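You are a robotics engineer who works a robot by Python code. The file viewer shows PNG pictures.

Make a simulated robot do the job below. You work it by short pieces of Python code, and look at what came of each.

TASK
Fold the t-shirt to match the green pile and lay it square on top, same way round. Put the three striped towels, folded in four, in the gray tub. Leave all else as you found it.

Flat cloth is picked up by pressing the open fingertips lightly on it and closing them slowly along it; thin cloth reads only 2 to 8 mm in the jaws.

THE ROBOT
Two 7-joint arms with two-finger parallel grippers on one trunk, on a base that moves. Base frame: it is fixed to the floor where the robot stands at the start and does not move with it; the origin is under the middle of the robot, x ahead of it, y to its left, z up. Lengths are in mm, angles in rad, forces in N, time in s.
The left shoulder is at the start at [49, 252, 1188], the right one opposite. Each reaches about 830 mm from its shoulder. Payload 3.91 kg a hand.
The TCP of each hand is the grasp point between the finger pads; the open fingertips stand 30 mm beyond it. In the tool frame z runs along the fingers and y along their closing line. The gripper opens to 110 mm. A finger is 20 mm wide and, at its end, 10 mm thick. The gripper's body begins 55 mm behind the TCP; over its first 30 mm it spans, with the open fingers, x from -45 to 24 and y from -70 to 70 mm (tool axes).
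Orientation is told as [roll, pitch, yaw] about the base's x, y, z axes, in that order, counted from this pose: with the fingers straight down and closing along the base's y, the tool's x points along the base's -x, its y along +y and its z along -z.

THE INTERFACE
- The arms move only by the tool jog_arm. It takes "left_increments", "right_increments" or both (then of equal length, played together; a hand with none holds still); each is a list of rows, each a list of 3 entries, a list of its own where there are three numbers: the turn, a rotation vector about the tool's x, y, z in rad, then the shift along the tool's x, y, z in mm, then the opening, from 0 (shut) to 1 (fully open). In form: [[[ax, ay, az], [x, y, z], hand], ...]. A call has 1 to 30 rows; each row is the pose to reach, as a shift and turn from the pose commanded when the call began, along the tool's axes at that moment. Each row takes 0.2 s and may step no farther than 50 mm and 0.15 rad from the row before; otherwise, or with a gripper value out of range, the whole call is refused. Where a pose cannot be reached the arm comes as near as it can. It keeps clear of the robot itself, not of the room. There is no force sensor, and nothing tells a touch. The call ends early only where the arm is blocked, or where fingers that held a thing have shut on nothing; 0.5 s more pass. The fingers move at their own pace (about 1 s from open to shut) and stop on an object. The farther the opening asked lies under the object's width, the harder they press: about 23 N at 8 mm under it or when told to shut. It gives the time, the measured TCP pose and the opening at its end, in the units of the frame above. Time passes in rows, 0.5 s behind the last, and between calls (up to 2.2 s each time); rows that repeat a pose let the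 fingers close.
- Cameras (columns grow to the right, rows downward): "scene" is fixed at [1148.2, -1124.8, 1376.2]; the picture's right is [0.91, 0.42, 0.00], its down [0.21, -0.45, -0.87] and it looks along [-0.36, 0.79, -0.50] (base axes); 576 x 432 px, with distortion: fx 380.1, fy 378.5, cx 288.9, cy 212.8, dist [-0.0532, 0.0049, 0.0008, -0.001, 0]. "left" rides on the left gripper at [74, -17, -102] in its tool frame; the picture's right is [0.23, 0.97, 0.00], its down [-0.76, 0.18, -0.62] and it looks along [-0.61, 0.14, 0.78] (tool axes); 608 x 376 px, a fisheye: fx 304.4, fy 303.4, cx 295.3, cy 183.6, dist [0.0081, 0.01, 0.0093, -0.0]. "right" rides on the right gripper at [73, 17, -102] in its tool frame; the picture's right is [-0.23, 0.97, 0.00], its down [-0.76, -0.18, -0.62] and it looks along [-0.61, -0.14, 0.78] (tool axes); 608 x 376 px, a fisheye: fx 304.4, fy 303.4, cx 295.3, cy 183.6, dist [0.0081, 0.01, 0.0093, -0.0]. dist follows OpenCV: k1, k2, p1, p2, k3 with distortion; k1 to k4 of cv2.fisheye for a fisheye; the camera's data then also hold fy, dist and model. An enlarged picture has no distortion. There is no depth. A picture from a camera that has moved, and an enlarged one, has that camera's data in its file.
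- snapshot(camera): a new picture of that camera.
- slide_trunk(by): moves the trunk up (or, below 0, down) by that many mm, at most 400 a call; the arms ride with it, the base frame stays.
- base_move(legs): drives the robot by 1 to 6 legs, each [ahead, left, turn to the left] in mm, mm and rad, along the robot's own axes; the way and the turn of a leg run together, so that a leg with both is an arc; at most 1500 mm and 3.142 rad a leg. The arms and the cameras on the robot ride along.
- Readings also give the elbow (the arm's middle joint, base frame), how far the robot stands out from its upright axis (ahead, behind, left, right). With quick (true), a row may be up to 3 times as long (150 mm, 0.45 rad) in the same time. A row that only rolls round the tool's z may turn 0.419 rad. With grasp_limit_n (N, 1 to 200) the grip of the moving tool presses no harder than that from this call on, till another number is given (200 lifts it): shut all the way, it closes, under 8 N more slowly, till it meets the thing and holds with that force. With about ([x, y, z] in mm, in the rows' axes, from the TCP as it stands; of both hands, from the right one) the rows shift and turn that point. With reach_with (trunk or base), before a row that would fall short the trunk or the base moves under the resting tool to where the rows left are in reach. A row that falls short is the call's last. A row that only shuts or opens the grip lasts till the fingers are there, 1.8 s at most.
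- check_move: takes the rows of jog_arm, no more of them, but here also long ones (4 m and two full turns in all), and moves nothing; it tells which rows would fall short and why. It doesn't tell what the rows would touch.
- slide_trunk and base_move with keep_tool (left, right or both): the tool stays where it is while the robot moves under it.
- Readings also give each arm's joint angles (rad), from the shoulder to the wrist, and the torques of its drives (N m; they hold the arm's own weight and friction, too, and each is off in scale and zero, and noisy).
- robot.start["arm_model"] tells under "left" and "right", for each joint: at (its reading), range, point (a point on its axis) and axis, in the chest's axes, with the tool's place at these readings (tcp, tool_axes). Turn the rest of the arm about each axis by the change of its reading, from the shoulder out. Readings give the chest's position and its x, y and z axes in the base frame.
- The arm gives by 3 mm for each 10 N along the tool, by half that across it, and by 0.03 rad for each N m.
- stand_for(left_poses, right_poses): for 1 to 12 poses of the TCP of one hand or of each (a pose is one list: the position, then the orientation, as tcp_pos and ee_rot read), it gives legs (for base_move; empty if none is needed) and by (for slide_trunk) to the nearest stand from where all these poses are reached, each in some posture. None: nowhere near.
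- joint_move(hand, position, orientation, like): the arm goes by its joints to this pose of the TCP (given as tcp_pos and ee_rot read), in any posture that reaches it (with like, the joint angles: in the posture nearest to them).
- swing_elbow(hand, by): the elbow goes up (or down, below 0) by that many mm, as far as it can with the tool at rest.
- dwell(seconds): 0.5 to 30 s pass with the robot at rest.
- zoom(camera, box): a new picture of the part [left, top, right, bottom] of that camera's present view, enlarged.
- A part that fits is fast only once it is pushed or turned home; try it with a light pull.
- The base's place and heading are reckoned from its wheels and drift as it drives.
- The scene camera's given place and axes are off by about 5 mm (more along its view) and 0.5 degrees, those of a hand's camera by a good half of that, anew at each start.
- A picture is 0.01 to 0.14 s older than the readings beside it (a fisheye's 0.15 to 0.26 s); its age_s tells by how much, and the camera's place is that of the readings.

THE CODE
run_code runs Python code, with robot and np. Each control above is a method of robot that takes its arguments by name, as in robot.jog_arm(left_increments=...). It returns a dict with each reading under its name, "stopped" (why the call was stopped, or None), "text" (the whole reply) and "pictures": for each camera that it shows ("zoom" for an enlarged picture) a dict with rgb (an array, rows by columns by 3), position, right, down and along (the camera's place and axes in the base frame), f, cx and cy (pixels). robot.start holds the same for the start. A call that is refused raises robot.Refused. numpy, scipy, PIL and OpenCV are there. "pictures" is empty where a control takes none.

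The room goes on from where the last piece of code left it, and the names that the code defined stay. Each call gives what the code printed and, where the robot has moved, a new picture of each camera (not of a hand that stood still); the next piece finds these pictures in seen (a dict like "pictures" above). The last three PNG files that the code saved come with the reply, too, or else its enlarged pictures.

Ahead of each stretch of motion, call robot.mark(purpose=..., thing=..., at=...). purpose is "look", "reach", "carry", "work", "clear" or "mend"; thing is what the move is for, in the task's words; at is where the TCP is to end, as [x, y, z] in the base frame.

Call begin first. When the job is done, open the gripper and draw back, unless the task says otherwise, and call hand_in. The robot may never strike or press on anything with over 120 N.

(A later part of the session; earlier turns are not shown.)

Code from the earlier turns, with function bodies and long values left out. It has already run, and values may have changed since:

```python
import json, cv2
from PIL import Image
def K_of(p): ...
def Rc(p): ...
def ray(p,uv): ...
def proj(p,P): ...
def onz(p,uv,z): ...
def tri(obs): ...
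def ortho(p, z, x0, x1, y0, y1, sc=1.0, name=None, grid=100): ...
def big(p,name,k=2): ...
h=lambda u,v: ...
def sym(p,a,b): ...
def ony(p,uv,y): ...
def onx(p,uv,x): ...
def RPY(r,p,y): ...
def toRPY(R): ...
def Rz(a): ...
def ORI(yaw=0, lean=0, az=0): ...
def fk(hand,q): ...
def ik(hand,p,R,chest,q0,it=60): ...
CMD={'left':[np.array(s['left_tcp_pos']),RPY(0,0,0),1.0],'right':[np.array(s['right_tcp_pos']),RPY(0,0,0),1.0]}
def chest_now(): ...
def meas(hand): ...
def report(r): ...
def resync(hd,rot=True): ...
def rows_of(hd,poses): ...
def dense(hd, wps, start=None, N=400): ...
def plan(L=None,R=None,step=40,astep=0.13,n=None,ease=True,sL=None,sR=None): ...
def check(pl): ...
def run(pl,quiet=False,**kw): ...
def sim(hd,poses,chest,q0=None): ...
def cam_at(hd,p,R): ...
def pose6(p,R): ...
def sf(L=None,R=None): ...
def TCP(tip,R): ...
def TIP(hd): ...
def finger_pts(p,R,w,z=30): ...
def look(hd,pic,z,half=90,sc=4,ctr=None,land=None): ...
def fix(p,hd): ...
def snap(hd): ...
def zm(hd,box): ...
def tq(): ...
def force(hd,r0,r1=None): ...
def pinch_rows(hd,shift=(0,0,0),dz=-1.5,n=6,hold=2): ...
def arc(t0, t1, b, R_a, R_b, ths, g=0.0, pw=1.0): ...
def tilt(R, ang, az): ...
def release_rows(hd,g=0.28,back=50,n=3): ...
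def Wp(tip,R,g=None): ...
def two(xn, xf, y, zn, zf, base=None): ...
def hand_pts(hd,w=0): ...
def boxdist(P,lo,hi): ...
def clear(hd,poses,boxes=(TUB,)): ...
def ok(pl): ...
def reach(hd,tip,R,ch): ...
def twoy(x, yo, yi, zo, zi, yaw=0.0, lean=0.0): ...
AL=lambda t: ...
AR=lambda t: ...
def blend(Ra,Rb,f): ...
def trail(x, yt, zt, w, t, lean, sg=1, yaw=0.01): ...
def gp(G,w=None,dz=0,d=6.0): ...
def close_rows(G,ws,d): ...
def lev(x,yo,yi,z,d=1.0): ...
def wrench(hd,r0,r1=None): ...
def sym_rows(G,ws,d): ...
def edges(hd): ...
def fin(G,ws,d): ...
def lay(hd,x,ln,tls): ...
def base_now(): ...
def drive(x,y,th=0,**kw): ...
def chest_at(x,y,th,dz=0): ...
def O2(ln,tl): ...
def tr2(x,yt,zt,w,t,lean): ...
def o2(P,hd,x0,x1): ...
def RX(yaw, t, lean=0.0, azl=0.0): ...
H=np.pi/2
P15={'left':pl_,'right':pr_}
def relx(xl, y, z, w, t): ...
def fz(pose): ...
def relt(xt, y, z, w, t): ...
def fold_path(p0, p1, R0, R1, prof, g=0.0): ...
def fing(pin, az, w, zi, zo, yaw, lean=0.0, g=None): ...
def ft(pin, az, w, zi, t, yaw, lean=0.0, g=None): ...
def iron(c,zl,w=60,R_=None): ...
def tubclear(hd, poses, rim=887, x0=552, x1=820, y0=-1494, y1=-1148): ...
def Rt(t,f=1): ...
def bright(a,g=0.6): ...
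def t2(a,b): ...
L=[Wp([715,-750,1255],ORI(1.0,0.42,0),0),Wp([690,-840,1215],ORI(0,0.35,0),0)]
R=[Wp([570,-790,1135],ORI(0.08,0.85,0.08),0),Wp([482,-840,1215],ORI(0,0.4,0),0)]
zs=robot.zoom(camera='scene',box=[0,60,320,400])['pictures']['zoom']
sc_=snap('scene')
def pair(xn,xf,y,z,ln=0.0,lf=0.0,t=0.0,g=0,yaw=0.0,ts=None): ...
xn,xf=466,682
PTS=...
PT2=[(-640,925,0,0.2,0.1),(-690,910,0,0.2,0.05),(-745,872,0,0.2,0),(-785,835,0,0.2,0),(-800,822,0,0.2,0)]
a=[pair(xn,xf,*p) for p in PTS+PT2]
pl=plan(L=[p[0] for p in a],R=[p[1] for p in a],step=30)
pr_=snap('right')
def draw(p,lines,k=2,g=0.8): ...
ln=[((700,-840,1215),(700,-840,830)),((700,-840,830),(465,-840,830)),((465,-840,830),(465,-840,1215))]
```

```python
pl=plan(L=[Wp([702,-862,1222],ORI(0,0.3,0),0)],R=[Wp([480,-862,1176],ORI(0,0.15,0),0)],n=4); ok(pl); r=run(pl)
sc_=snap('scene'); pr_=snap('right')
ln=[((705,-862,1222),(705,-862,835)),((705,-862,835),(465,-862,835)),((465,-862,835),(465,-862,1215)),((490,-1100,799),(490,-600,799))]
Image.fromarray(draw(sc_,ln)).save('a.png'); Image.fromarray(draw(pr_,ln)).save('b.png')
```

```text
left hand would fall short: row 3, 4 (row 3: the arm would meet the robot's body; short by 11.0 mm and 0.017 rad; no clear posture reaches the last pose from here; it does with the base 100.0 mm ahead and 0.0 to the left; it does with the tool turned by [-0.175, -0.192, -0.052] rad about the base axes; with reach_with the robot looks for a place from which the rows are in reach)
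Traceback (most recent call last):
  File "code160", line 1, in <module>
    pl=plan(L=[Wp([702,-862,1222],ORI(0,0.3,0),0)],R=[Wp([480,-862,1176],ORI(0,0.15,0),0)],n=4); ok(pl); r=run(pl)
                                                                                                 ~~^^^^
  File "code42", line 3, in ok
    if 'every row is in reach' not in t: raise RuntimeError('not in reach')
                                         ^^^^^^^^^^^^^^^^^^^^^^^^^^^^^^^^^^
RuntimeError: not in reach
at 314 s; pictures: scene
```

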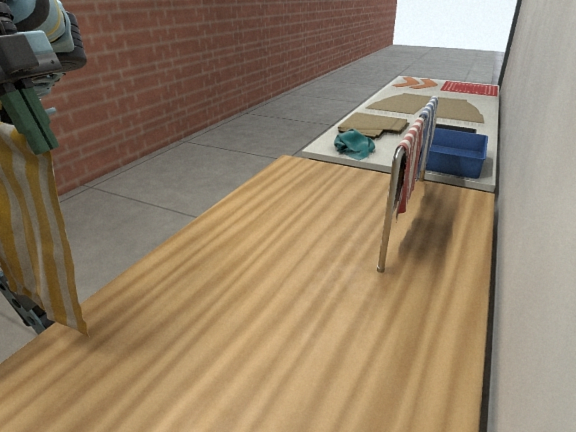

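```python
pl=plan(L=[Wp([702,-840,1215],tilt(ORI(0,0.36,0),-0.06,H),0)],R=[Wp([480,-840,1169],ORI(0,0.15,0),0)],n=4); ok(pl); r=run(pl)
sc_=snap('scene'); pr_=snap('right')
ln=[((705,-840,1215),(705,-840,830)),((705,-840,830),(465,-840,830)),((465,-840,830),(465,-840,1215)),((490,-1100,799),(490,-600,799))]
Image.fromarray(draw(sc_,ln)).save('a.png'); Image.fromarray(draw(pr_,ln)).save('b.png')
```

```text
every row is in reach
left [ 691.  -839.5 1243.3] rpy [-0.063, -0.36, 0.016] w 2.5 | off [-0.4 -1.2  0.3] [ 0.001 -0.001 -0.006] q [ 2.28 -0.11 -1.33  0.78  1.41 -1.69  0.91]
right [ 477.1 -839.7 1198. ] rpy [-0.002, -0.146, -0.003] w 8.1 | off [ 1.6  0.3 -0.7] [-0.002  0.004 -0.003] q [ 2.34  0.36 -1.41  1.86 -1.26  1.74 -1.62]
t 315.3 base [78.6, -789.3, -0.024] chest [109.4, -789.1, 1196.4] pitch 0.366
at 315 s; pictures: scene, right, left, a.png, b.png
```

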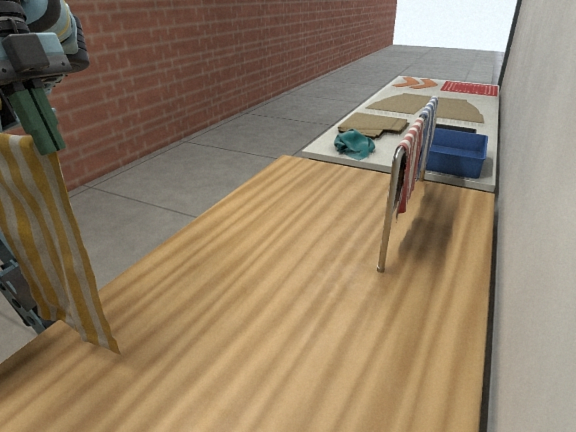

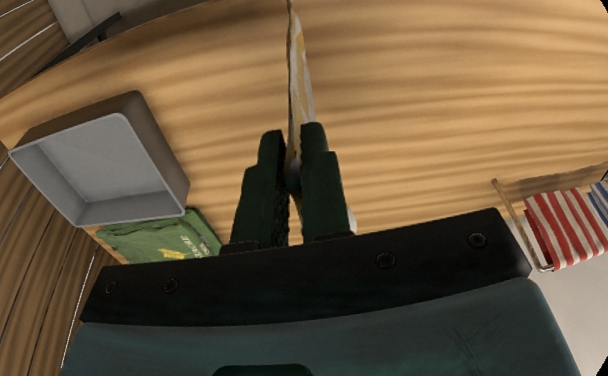

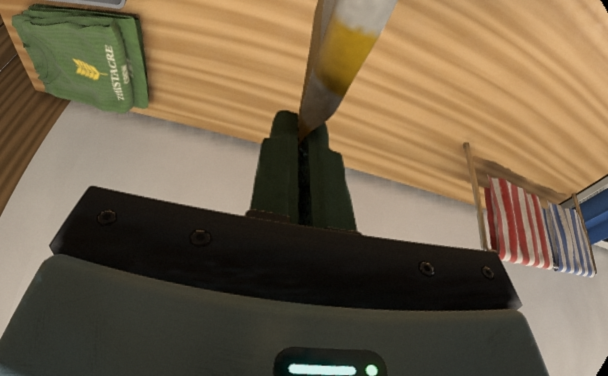

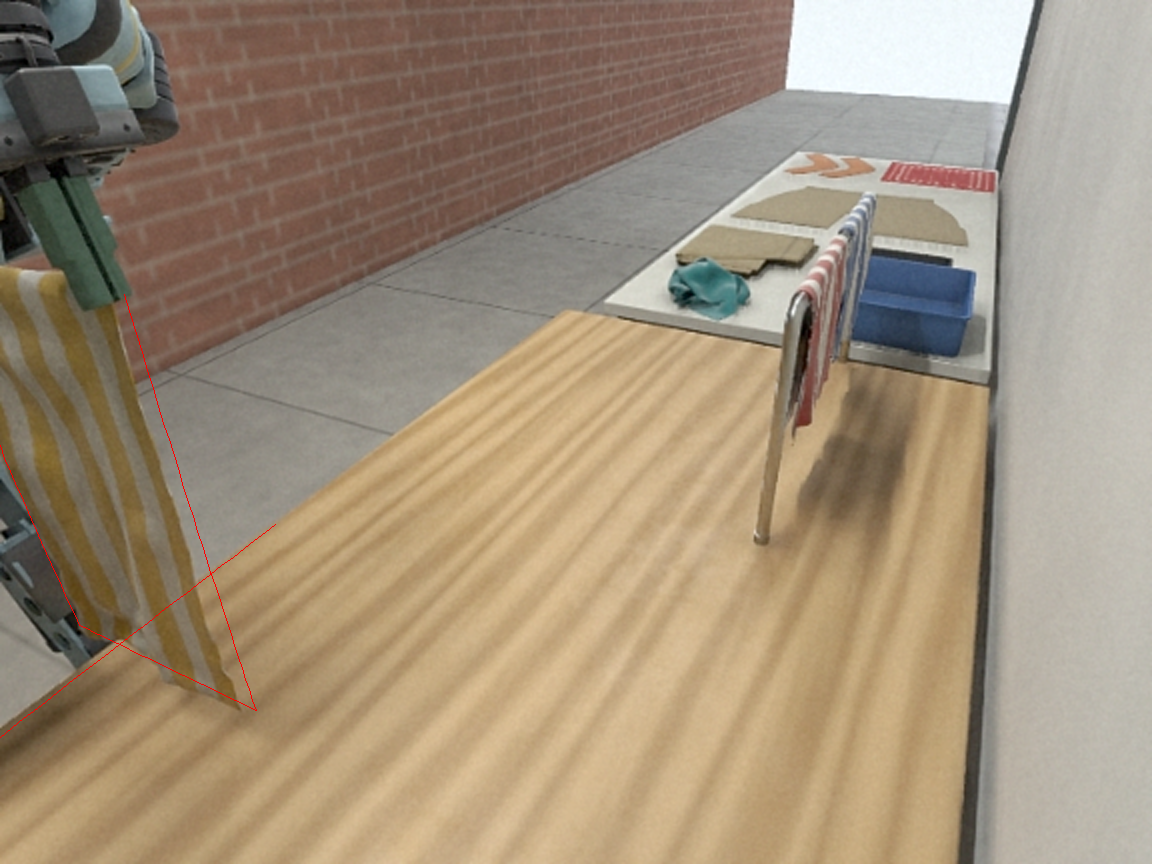

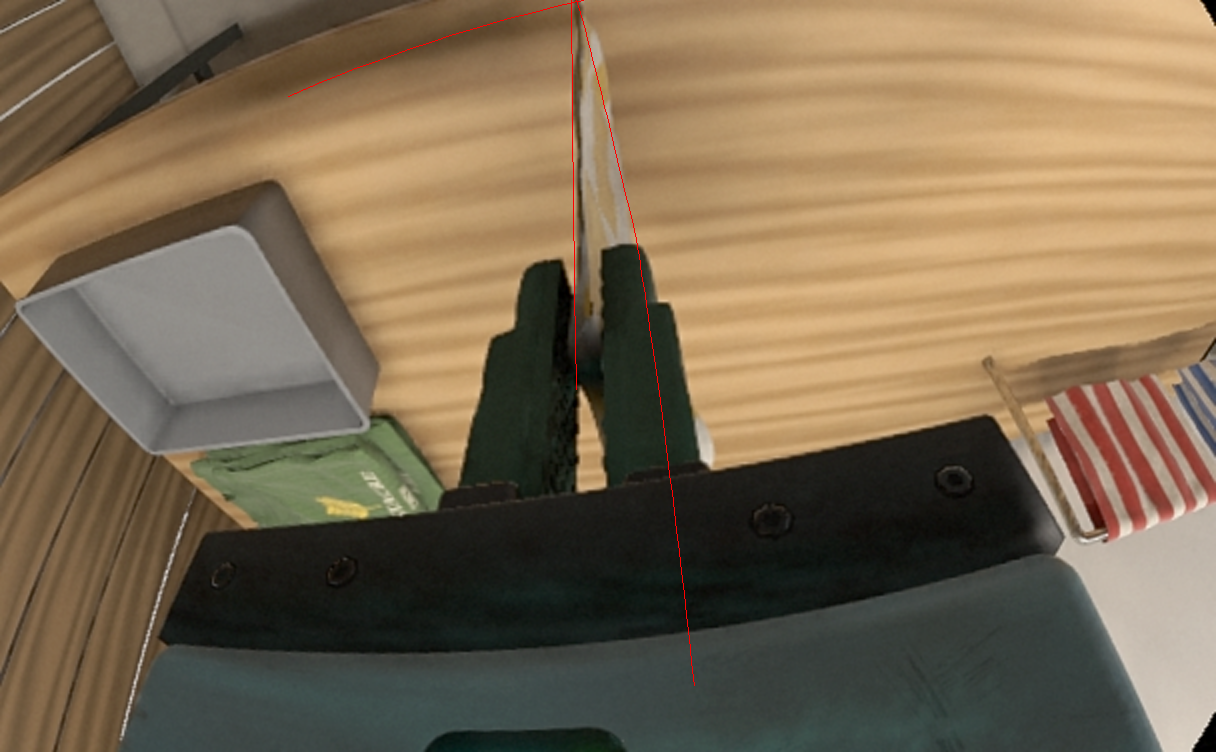

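```python
ortho(pr_,798,400,900,-1560,-700,1.4,'a.png',grid=50);
zs=robot.zoom(camera='scene',box=[0,260,160,380])['pictures']['zoom']; Image.fromarray(bright(zs['rgb'],0.8)).save('b.png')
```

```text
at 316 s; pictures: a.png, b.png
```

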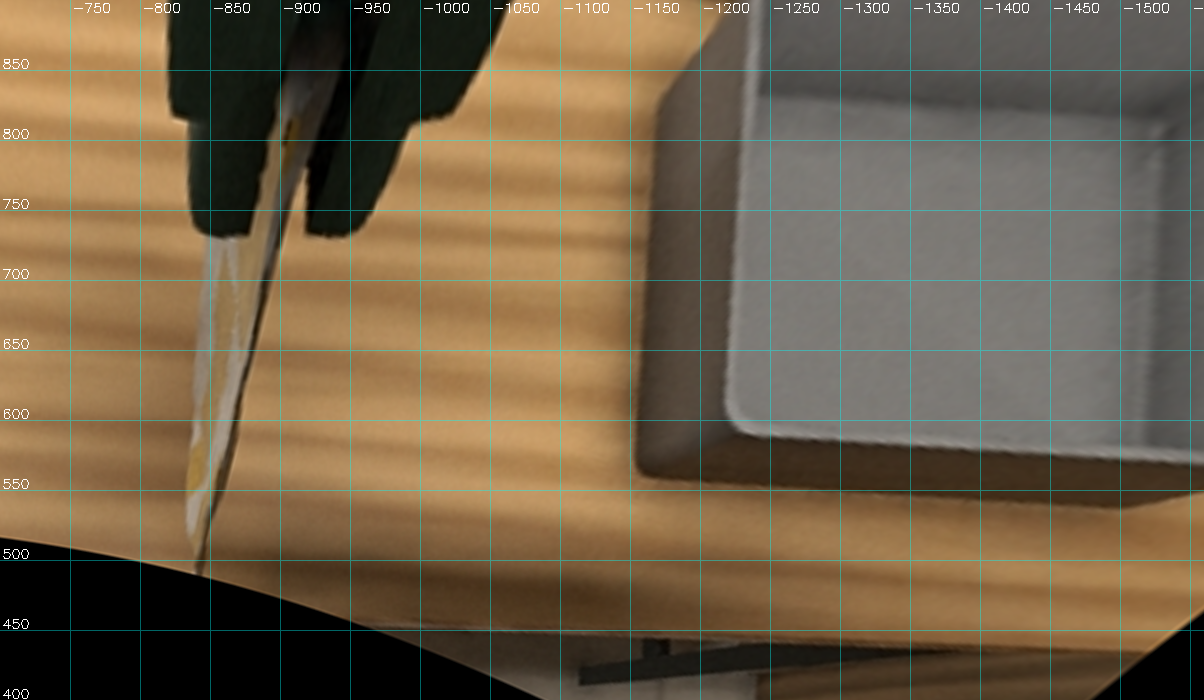

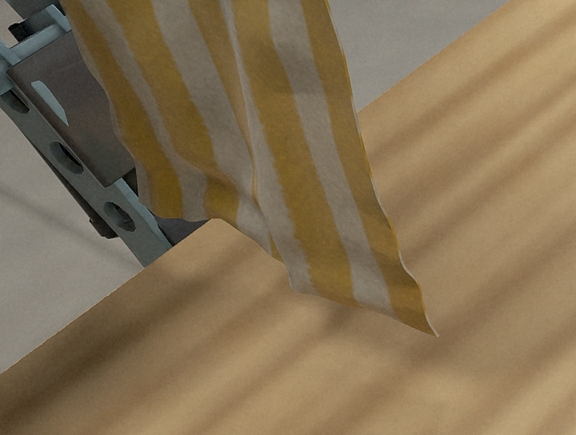

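```python
pl_=snap('left')
zr=zm('right',[470,155,520,205]); zl=zm('left',[440,120,490,170]); z3=robot.zoom(camera='scene',box=[351,245,411,290])['pictures']['zoom']
Image.fromarray(np.hstack([zr['rgb'][:435,:576],zl['rgb'][:435,:576]])).save('a.png'); Image.fromarray(z3['rgb']).save('b.png')
print(onz(pr_,(494.5,179),800).round(),onz(pl_,(466,144),801).round(),onz(sc_,(381,270),804).round())
print(onz(P15['left'],(0,0),801) if False else '', onz(sc_,(0,365),803).round(),onz(sc_,(60,321),803).round(),onz(sc_,(150,253),803).round(),onz(sc_,(283,156),803).round())
```

```text
[[1018. -391.  800.]] [[1037. -373.  801.]] [[1049. -383.  804.]]
 [[ 489. -947.  803.]] [[ 494. -824.  803.]] [[ 497. -561.  803.]] [[517. 187. 803.]]
at 316 s; pictures: a.png, b.png
```

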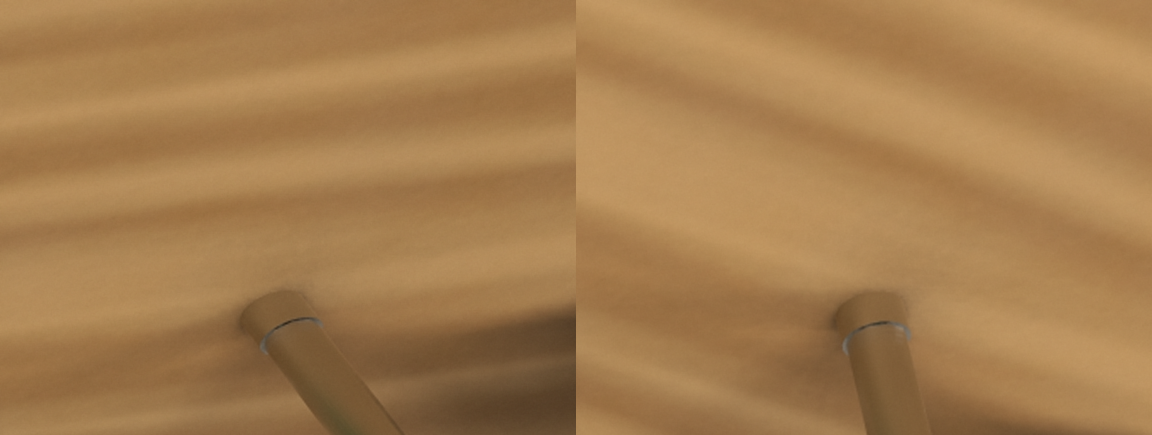

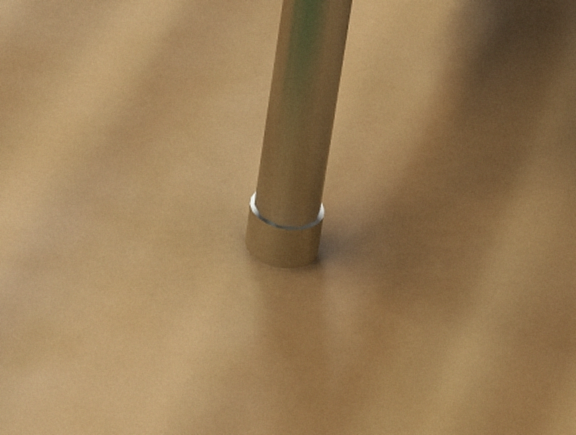

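```python
def pr2(y,z,x=460,dz=56,ln=0.1,lf=0.25,t=0.0,dy=0,sp=222):
    return Wp([x+sp,y,z],tilt(ORI(0,lf,0),t,H),0),Wp([x,y+dy,z-dz],tilt(ORI(0,ln,0),t,H),0)
a=[pr2(-842,1203,464,lf=0.35,t=-0.06),pr2(-828,1180,462,lf=0.3,t=-0.06),pr2(-785,1141,460,t=-0.1),pr2(-715,1073,459,t=-0.1,lf=0.2,ln=0.05),pr2(-650,1007,459,t=-0.03,lf=0.2,ln=0),pr2(-600,957,460,t=0.08,lf=0.2,ln=0)]
pl=plan(L=[p[0] for p in a],R=[p[1] for p in a],step=26); print(len(pl['left'])); ok(pl)
robot.mark(purpose='work',thing='yellow striped towel',at=[682,-600,987])
r=run(pl)
pr_=snap('right'); pl_=snap('left')
ortho(pr_,799,400,760,-900,-540,2.4,'a.png',grid=20)
zs=robot.zoom(camera='scene',box=[0,200,260,395])['pictures']['zoom']; Image.fromarray(bright(zs['rgb'],0.8)).save('b.png')
```

```text
16
every row is in reach
left [ 675.5 -603.3  985.8] rpy [0.084, -0.199, -0.021] w 2.5 | off [-0.5 -1.  -0.5] [ 0.002  0.    -0.004] q [ 1.83  0.58 -1.47  1.5   1.27 -1.55  0.92]
right [ 460.3 -603.2  930.2] rpy [0.075, 0.004, 0.0] w 8.1 | off [ 0.3 -0.8 -0.7] [-0.005  0.004  0.   ] q [ 1.86 -0.3  -1.72  1.29 -1.6   1.36 -1.57]
t 320.3 base [78.6, -789.3, -0.024] chest [109.2, -789.3, 1196.9] pitch 0.365
at 321 s; pictures: scene, right, left, a.png, b.png
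```

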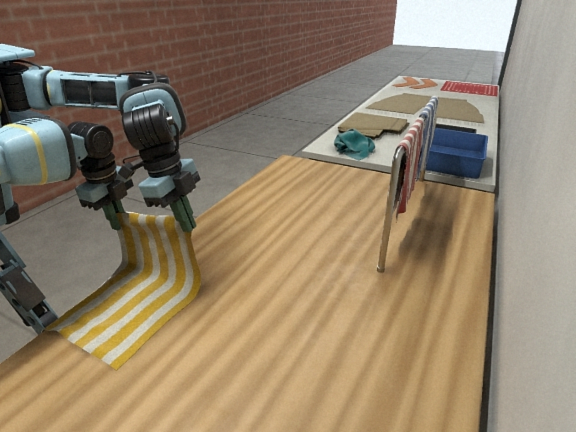

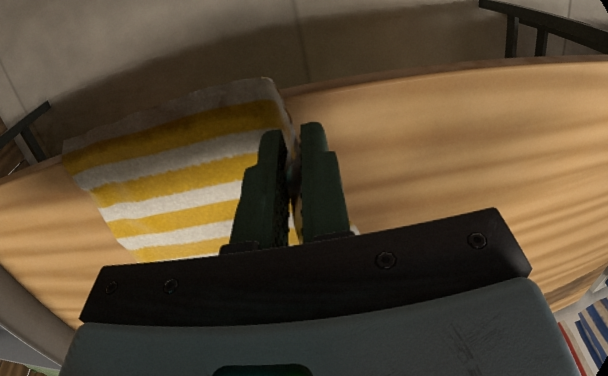

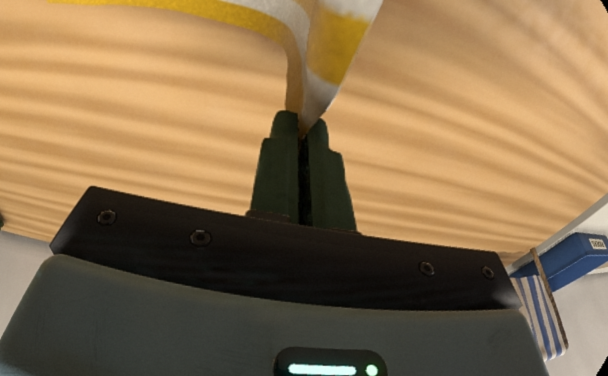

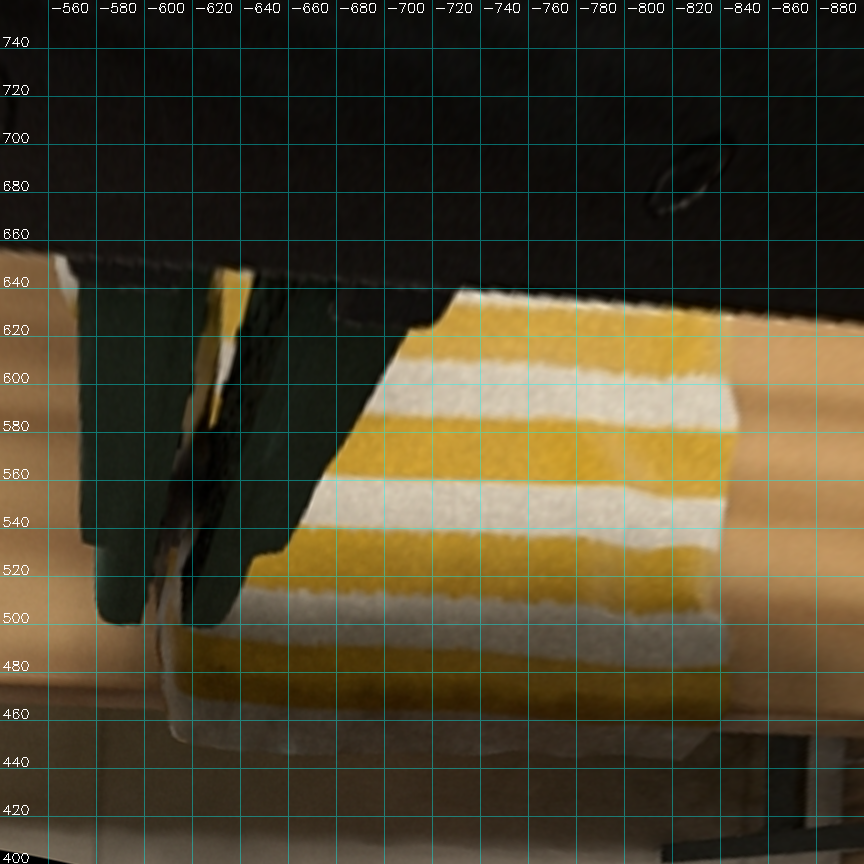

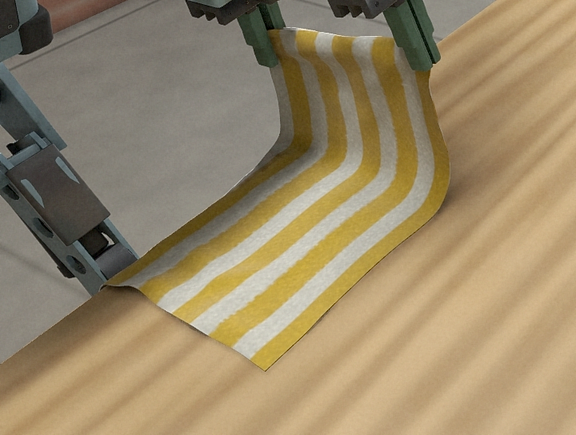

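```python
def LR(yl,zl,yr,zr,t,x=459,sp=224): return Wp([x+sp,yl,zl],tilt(ORI(-0.03,0.2,0),t,H),0),Wp([x,yr,zr],tilt(ORI(-0.03,0,0),t,H),0)
a=[LR(-650,937,-640,890,0.1,461),LR(-715,895,-685,864,0.1,460),LR(-762,848,-720,835,0.08,458),LR(-781,819,-735,818,0.05,457)]
pl=plan(L=[p[0] for p in a],R=[p[1] for p in a],step=26); print(len(pl['left'])); ok(pl)
r=run(pl)
pr_=snap('right'); pl_=snap('left')
ortho(pr_,801,400,760,-900,-540,2.4,'a.png',grid=20)
zs=robot.zoom(camera='scene',box=[0,240,220,405])['pictures']['zoom']; Image.fromarray(bright(zs['rgb'],0.8)).save('b.png')
ortho(pl_,802,560,760,-900,-540,2.4,'c.png',grid=20);
```

```text
10
every row is in reach
left [ 673.7 -783.4  848.2] rpy [0.059, -0.197, -0.045] w 2.5 | off [-1.3 -0.9 -0.2] [ 0.002  0.001 -0.004] q [ 1.64  0.07 -1.57  1.05  1.12 -1.35  1.02]
right [ 457.6 -737.6  846.6] rpy [0.045, 0.005, -0.033] w 8.1 | off [ 0.6 -1.1 -1.4] [-0.005  0.004 -0.003] q [ 1.78  0.06 -1.87  1.68 -1.77  1.24 -1.46]
t 323.2 base [78.6, -789.3, -0.024] chest [109.3, -789.1, 1197.3] pitch 0.365
at 323 s; pictures: scene, right, left, a.png, b.png, c.png
```

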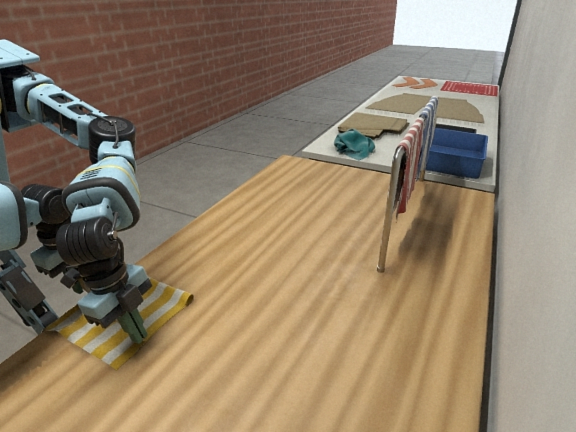

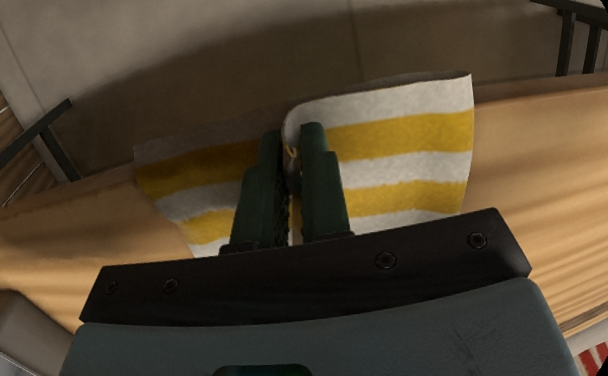

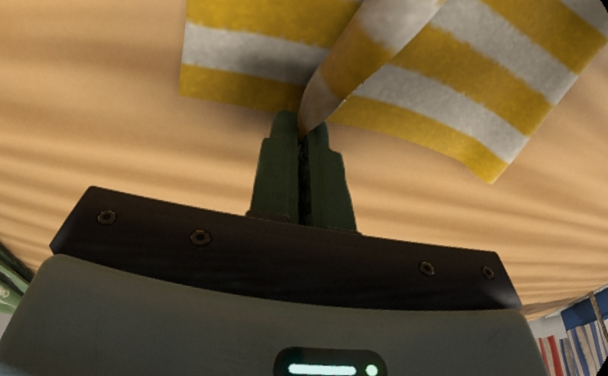

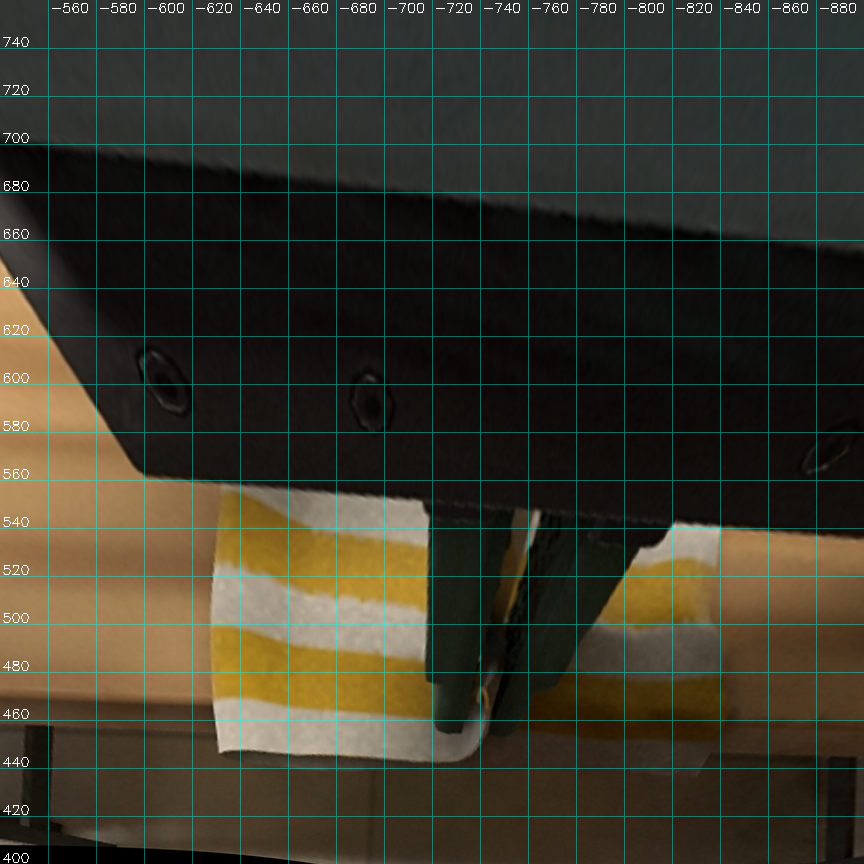

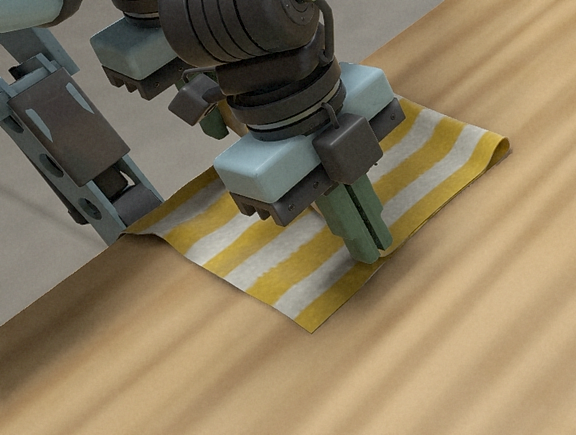

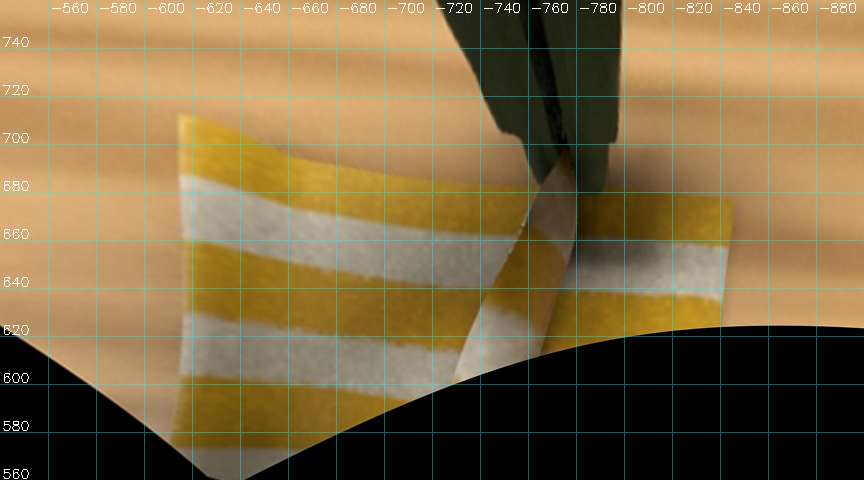

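```python
yw=-0.03; azf=yw+H; azb=yw-H
pl={'left':[],'right':[]}
for w,k in((3,0.6),(16,1),(32,1),(48,1),(62,1),(70,1)):
    g=0 if w<5 else None
    pl['left'].append(ft((682,-783-10*k),azf,w,814,0.03,yw,0.2,g=g)); pl['right'].append(ft((457,-741),azf,max(w,8),815,0.03,yw,0.0,g=g))
pl['left'].append(pl['left'][-1]); pl['right'].append(pl['right'][-1])
print(fz(pl['left'][-1]),fz(pl['right'][-1])); ok(pl); r=run(pl)
pr_=snap('right'); pl_=snap('left')
Image.fromarray(bright(pr_['rgb'],0.75)).resize((1216,752)).save('a.png')
zs=robot.zoom(camera='scene',box=[0,240,220,405])['pictures']['zoom']; Image.fromarray(bright(zs['rgb'],0.8)).save('b.png')
Image.fromarray(bright(pl_['rgb'],0.75)).resize((1216,752)).save('c.png')
```

```text
[(682, -798, 813.7), (684, -718, 816.1)] [(457, -746, 814.7), (459, -666, 817.1)]
every row is in reach
left [ 676.5 -759.9  846.4] rpy [0.024, -0.195, -0.038] w 69.8 | off [-0.6 -1.2 -0. ] [-0.006  0.005 -0.003] q [ 1.64  0.15 -1.58  1.11  1.14 -1.31  1.01]
right [ 458.3 -707.6  844.9] rpy [0.024, 0.003, -0.033] w 70.4 | off [ 0.3 -0.7 -1.1] [-0.006  0.003 -0.003] q [ 1.76 -0.04 -1.86  1.57 -1.74  1.26 -1.48]
t 324.9 base [78.6, -789.3, -0.024] chest [109.3, -789.2, 1197.4] pitch 0.365
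at 325 s; pictures: scene, right, left, a.png, b.png, c.png
```

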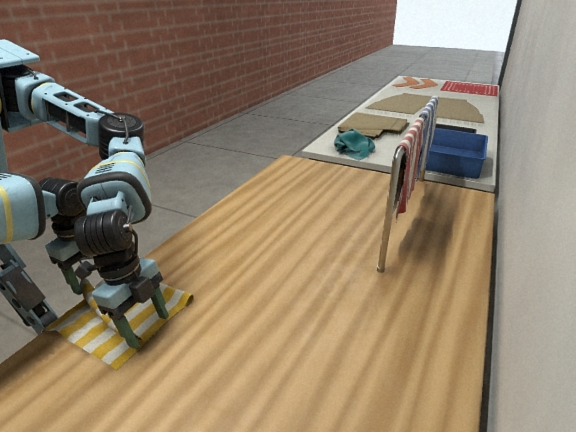

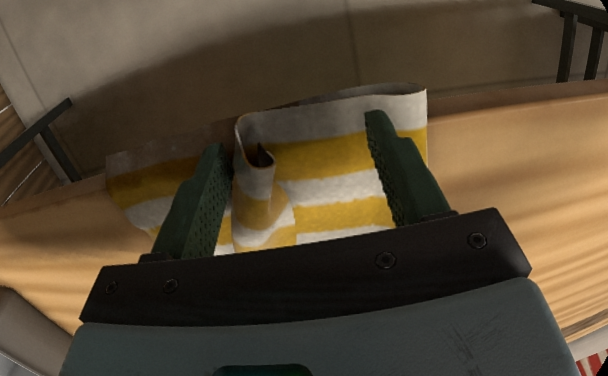

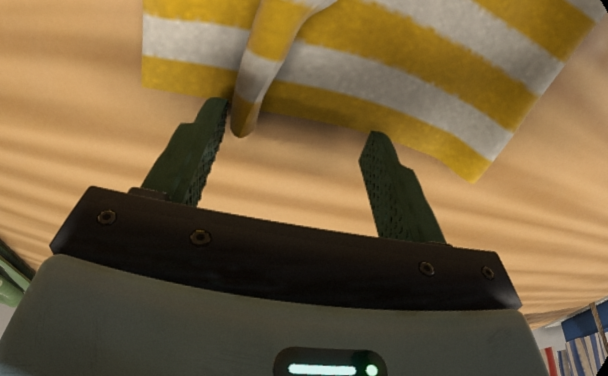

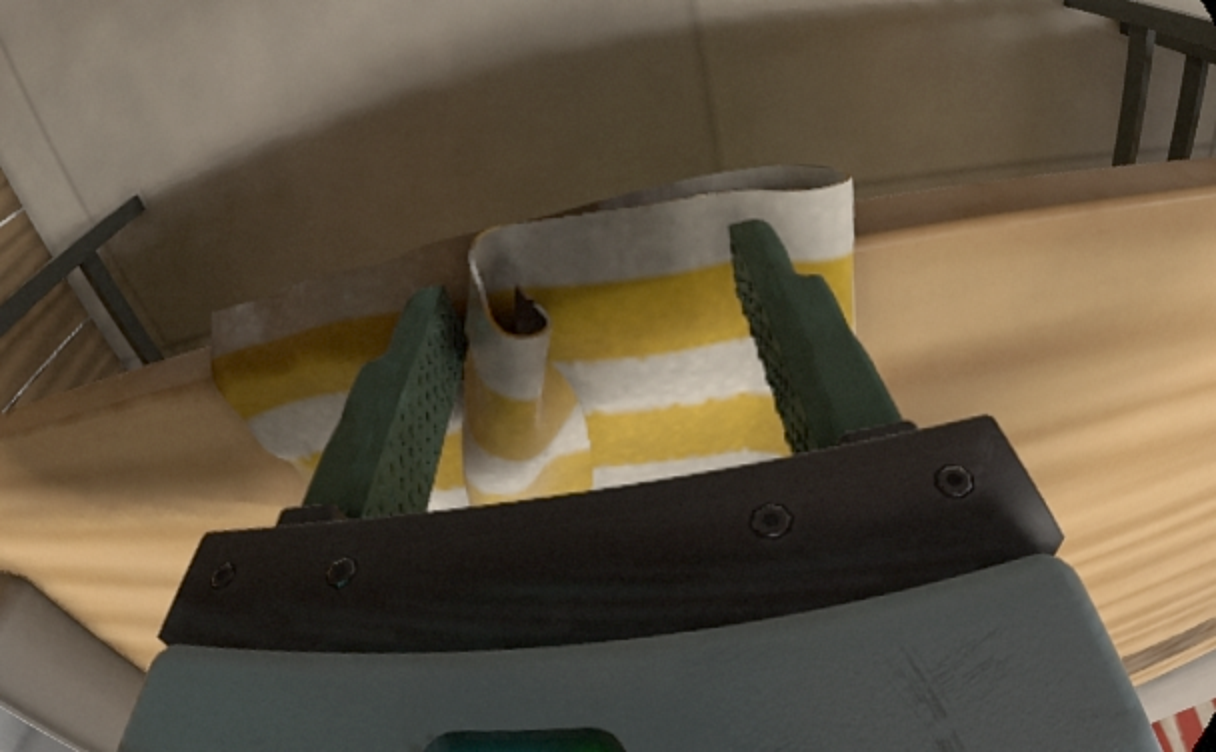

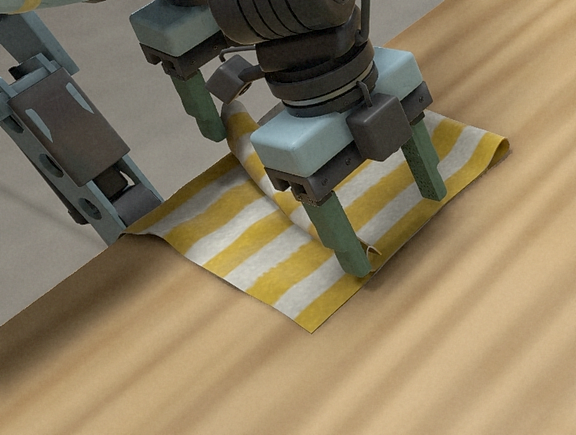

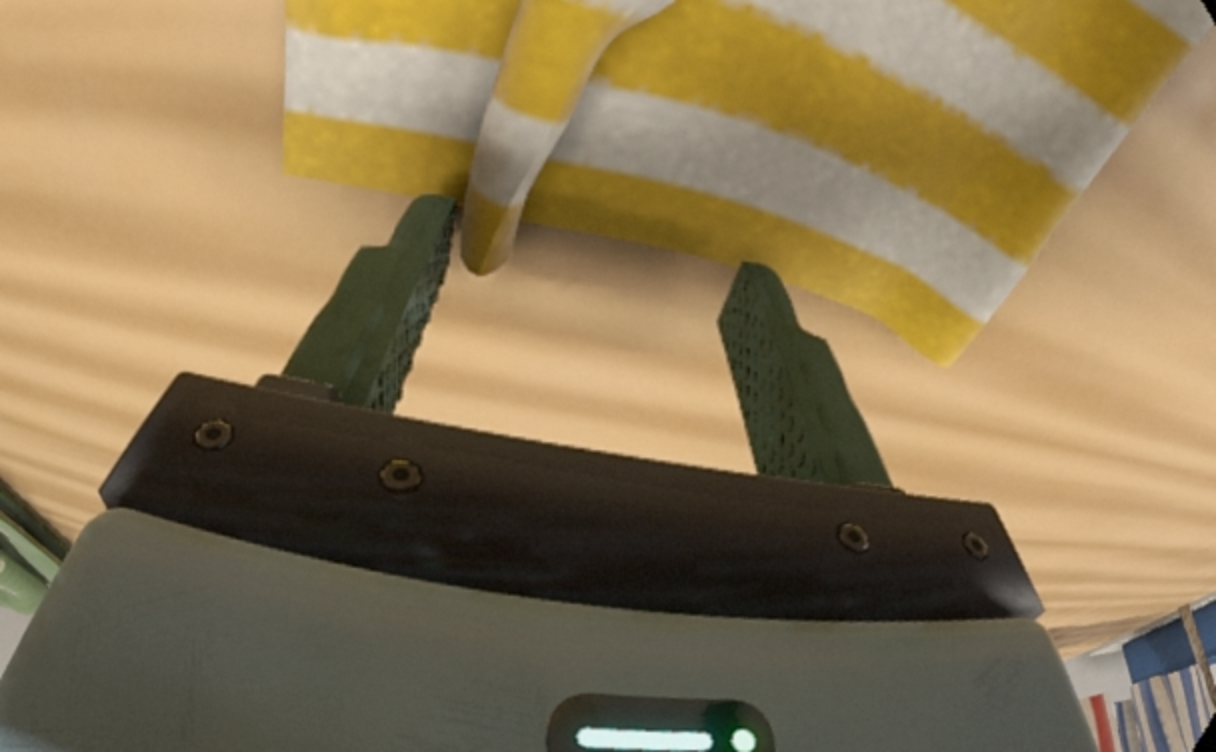

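```python
LN=0.5
RPin=tilt(ORI(yw-H),LN,azb); RIr=tilt(ORI(yw-H),LN,azf)
def lowp(x,y,z,R_,w,sg):  # lowest edge at (y,z); sg=+1 if the top leans to +y
    return Wp([x,y-sg*10*np.cos(LN),z+10*np.sin(LN)],R_,w/110)
pL,RL_,gL=CMD['left']; pR,RR_,gR=CMD['right']
L=[(pL+[0,0,35],RL_,gL),Wp([660,-680,900],tilt(ORI(-0.6,0.1,0),0.2,azb),0.8),Wp([580,-630,880],tilt(ORI(-1.35),0.45,azb),0.9),lowp(544,-637,825,RPin,100,1)]
R=[(pR+[0,0,45],RR_,gR),Wp([470,-730,895],tilt(ORI(-0.55),0.2,azf),0.8),Wp([515,-715,875],tilt(ORI(-1.35),0.45,azf),0.9),lowp(533,-702,835,RIr,100,-1)]
pl=plan(L=L,R=R,step=36,astep=0.14); print(len(pl['left'])); ok(pl)
robot.mark(purpose='mend',thing='yellow striped towel',at=[float(v) for v in R[-1][0]])
r0=run(pl)
pr_=snap('right'); pl_=snap('left')
a=look('left',pl_,803,half=140,sc=2.2,ctr=(570,-730)); b=look('right',pr_,802,half=140,sc=2.2,ctr=(560,-740))
Image.fromarray(bright(np.hstack([a,b]),0.8)).save('a.png')
zs=robot.zoom(camera='scene',box=[0,240,220,405])['pictures']['zoom']; Image.fromarray(bright(zs['rgb'],0.8)).save('b.png')
```

```text
14
every row is in reach
left [ 543.2 -632.   856.3] rpy [0.0, -0.501, -1.604] w 99.8 | off [-1.2 -0.6  0.2] [-0.001  0.    -0.003] q [ 1.42  0.87 -1.4   1.8   1.53 -1.04 -0.76]
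right [ 532.7 -708.2  864.9] rpy [-0.007, 0.496, -1.602] w 99.5 | off [ 0.1 -0.6 -1.2] [-0.004  0.006  0.002] q [ 1.59  0.21 -1.61  1.54 -1.78  0.98 -0.25]
t 328.4 base [78.6, -789.3, -0.024] chest [109.4, -789.0, 1196.6] pitch 0.366
at 328 s; pictures: scene, right, left, a.png, b.png
```

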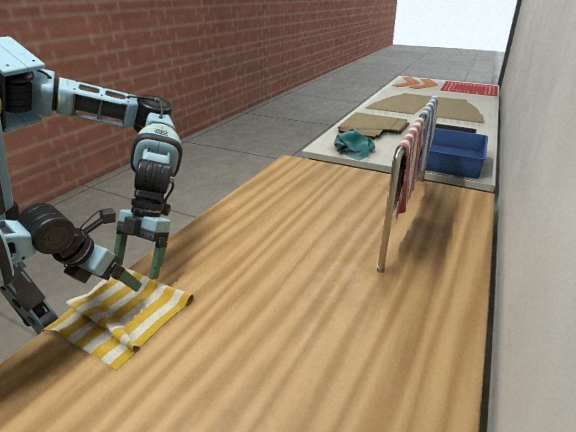

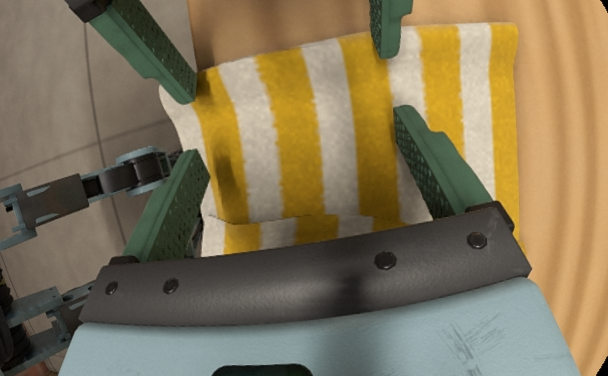

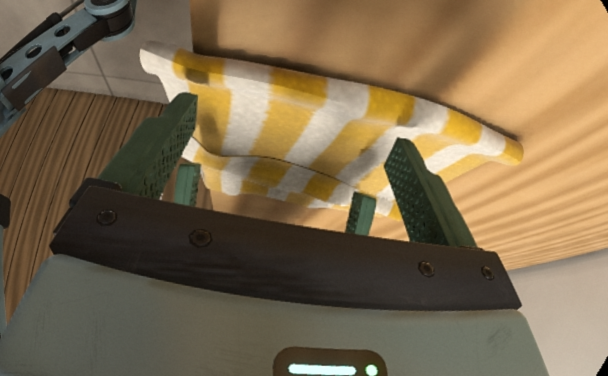

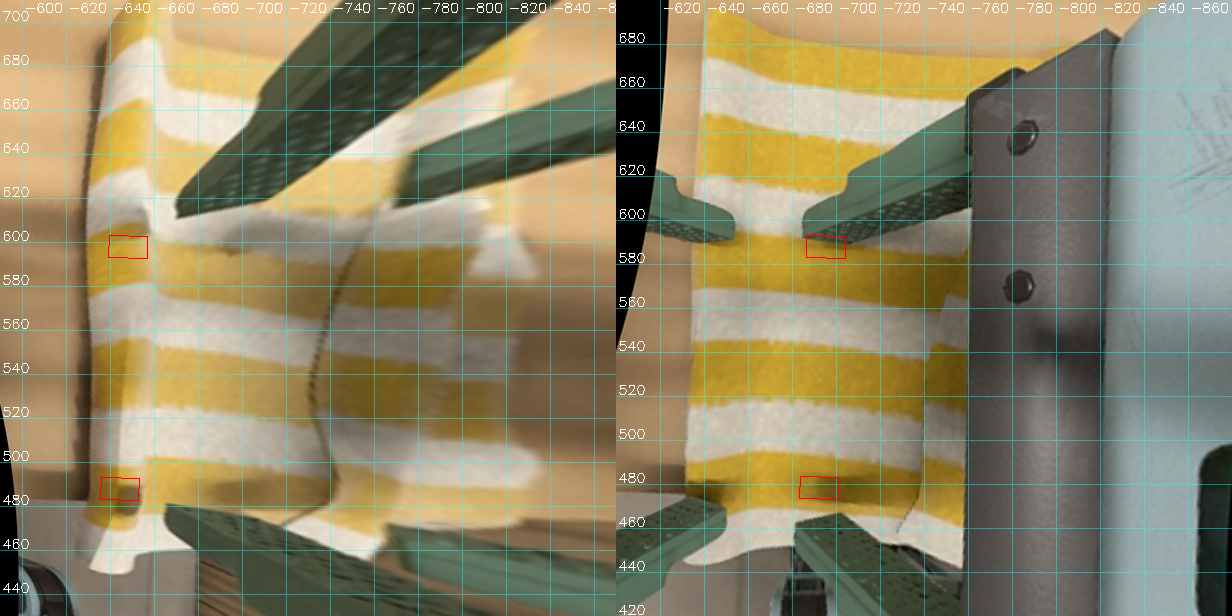

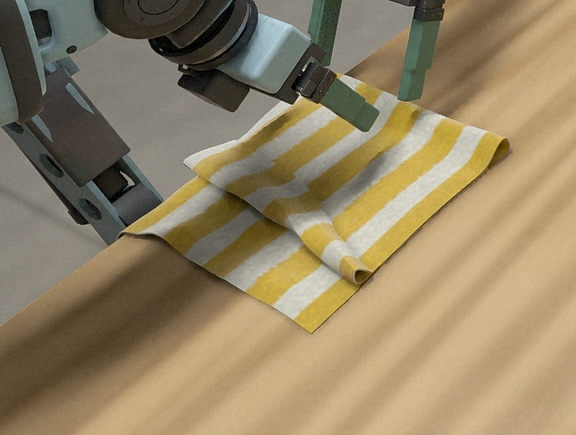

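```python
RIr=tilt(ORI(yw-0.1-H),LN,azf)
L=[lowp(545,-652,812,RPin,100,1),lowp(545,-652,799,RPin,100,1)]
R=[lowp(534,-748,826,RIr,100,-1),lowp(534,-752,802,RIr,100,-1)]
pl=plan(L=L,R=R,n=4); ok(pl); r=run(pl); print(edges('left'),force('left',r0),edges('right'),force('right',r0))
W=[lowp(534,-752-s,z,RIr,100,-1) for s,z in((8,801.5),(24,801.5),(42,801.5),(60,801.3))]
pl={'right':W}; ok(pl); r=run(pl); print(edges('right'),force('right',r0))
pr_=snap('right'); pl_=snap('left')
b=look('right',pr_,802,half=140,sc=3,ctr=(560,-760))
Image.fromarray(bright(b,0.8)).save('a.png')
zs=robot.zoom(camera='scene',box=[0,240,220,405])['pictures']['zoom']; Image.fromarray(bright(zs['rgb'],0.8)).save('b.png')
```

```text
every row is in reach
left [ 544.8 -647.4  832.1] rpy [0.002, -0.503, -1.604] w 99.8 | off [-0.6 -1.   2. ] [-0.003 -0.002 -0.002] q [ 1.41  0.81 -1.44  1.75  1.5  -1.   -0.75]
right [ 533.5 -758.3  834. ] rpy [-0.049, 0.5, -1.716] w 99.5 | off [-0.1 -0.7  0.9] [ 0.002 -0.005 -0.004] q [ 1.53  0.34 -1.61  1.6  -1.81  0.93 -0.22]
t 329.7 base [78.6, -789.2, -0.024] chest [108.9, -789.0, 1196.5] pitch 0.366
[(-660, 800.9), (-664, 801.1)] [-0.1  1.3  5.7] [(-737, 805.0), (-751, 800.3)] [ 1.1 -0.6  4.9]
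every row is in reach
left [ 544.8 -647.6  832.1] rpy [0.002, -0.503, -1.606] w 99.8 | off [-0.6 -1.2  2. ] [-0.003 -0.002 -0.004] q [ 1.4   0.81 -1.44  1.75  1.51 -1.   -0.76]
right [ 533.3 -817.4  834.1] rpy [-0.046, 0.504, -1.71] w 99.5 | off [-0.3  0.2  1.7] [ 0.006 -0.008  0.001] q [ 1.53  0.5  -1.62  1.7  -1.77  0.9  -0.3 ]
t 330.9 base [78.6, -789.3, -0.024] chest [108.6, -789.2, 1197.4] pitch 0.364
[(-796, 805.0), (-809, 800.6)] [2.4 2.9 4.2]
at 331 s; pictures: scene, right, left, a.png, b.png
```

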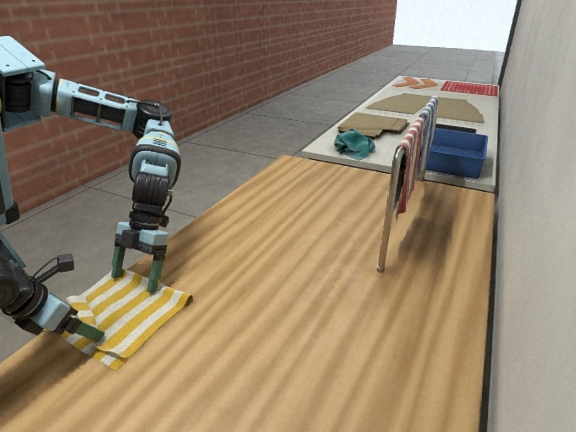

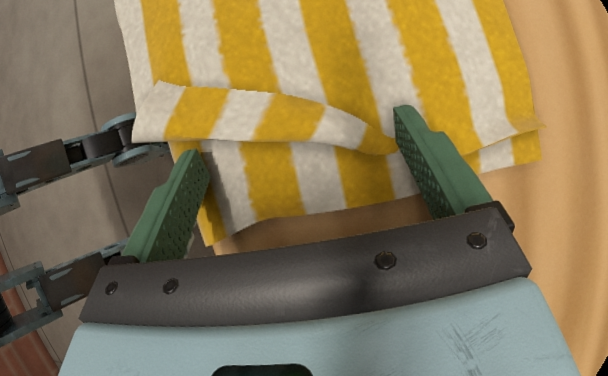

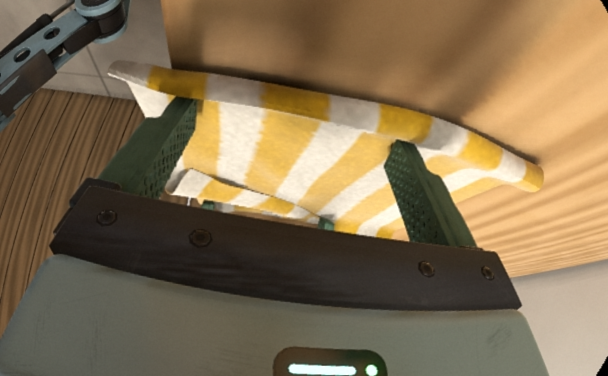

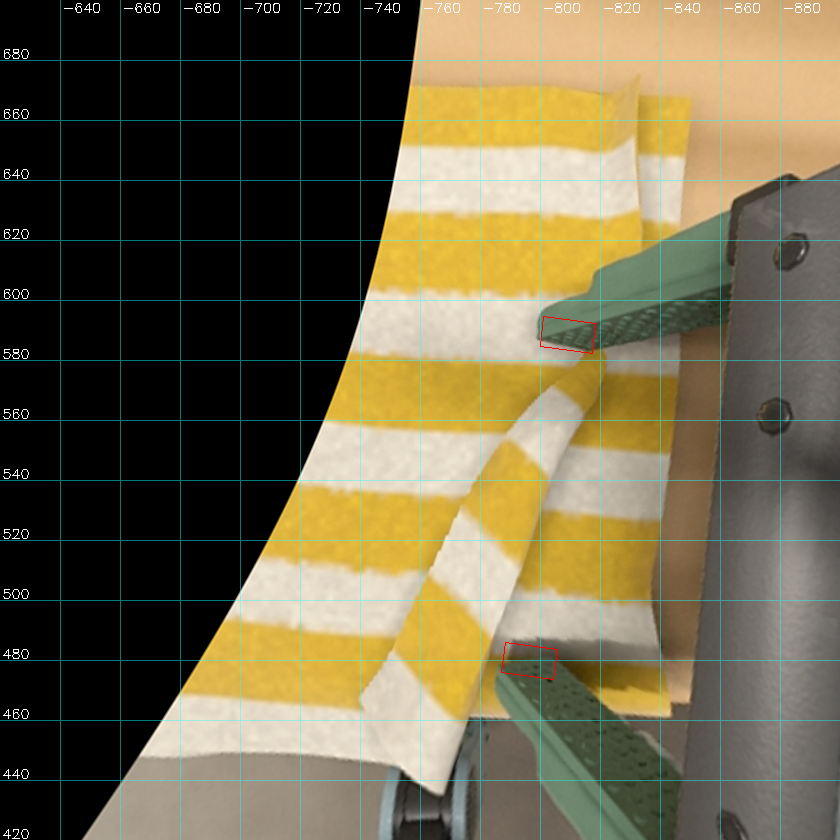

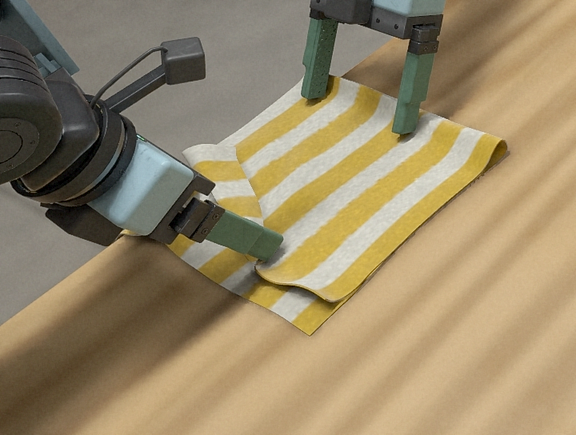

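```python
RI2=tilt(tilt(ORI(yw-H),LN,azf),0.012,0)
W=[lowp(534,-752-s,z,RIr,100,-1) for s,z in((74,801.5),(88,802),(92,815))]
W+=[lowp(525,-825,838,RI2,80,-1),lowp(512,-790,845,RI2,60,-1),lowp(504,-758,838,RI2,46,-1),lowp(503,-750,820,RI2,44,-1),lowp(503,-750,806,RI2,44,-1),lowp(503,-752,802,RI2,44,-1)]
W+=[lowp(503-0.03*s,-752-s,z,RI2,44,-1) for s,z in((8,801.2),(22,800.8),(38,800.6),(54,800.4),(68,800.4))]
for w in W[-6:]: print(fz(w))
pl={'right':W}; ok(pl); r=run(pl); print(edges('right'),force('right',r0))
pr_=snap('right'); pl_=snap('left')
b=look('right',pr_,802,half=140,sc=3,ctr=(560,-760))
Image.fromarray(bright(b,0.8)).save('a.png')
zs=robot.zoom(camera='scene',box=[0,240,220,405])['pictures']['zoom']; Image.fromarray(bright(zs['rgb'],0.8)).save('b.png')
```

```text
[(476, -742, 801.6), (530, -744, 802.3)]
[(476, -750, 800.8), (530, -752, 801.5)]
[(475, -764, 800.4), (529, -766, 801.1)]
[(475, -780, 800.2), (529, -782, 800.9)]
[(474, -796, 800.0), (528, -798, 800.7)]
[(474, -810, 800.0), (528, -812, 800.7)]
every row is in reach
left [ 544.9 -648.2  832.2] rpy [0.001, -0.504, -1.6] w 99.8 | off [-0.5 -1.8  2.1] [-0.004 -0.001  0.001] q [ 1.4   0.81 -1.44  1.75  1.5  -0.99 -0.75]
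right [ 500.1 -825.5  832.7] rpy [0.01, 0.506, -1.599] w 42.8 | off [-0.1  0.1  1.2] [ 0.006  0.003 -0.003] q [ 1.52  0.56 -1.65  1.83 -1.86  0.89 -0.3 ]
t 334.2 base [78.6, -789.3, -0.024] chest [109.1, -789.5, 1196.7] pitch 0.366
[(-810, 801.3), (-812, 801.8)] [1.2 2.6 6.4]
at 335 s; pictures: scene, right, a.png, b.png
```

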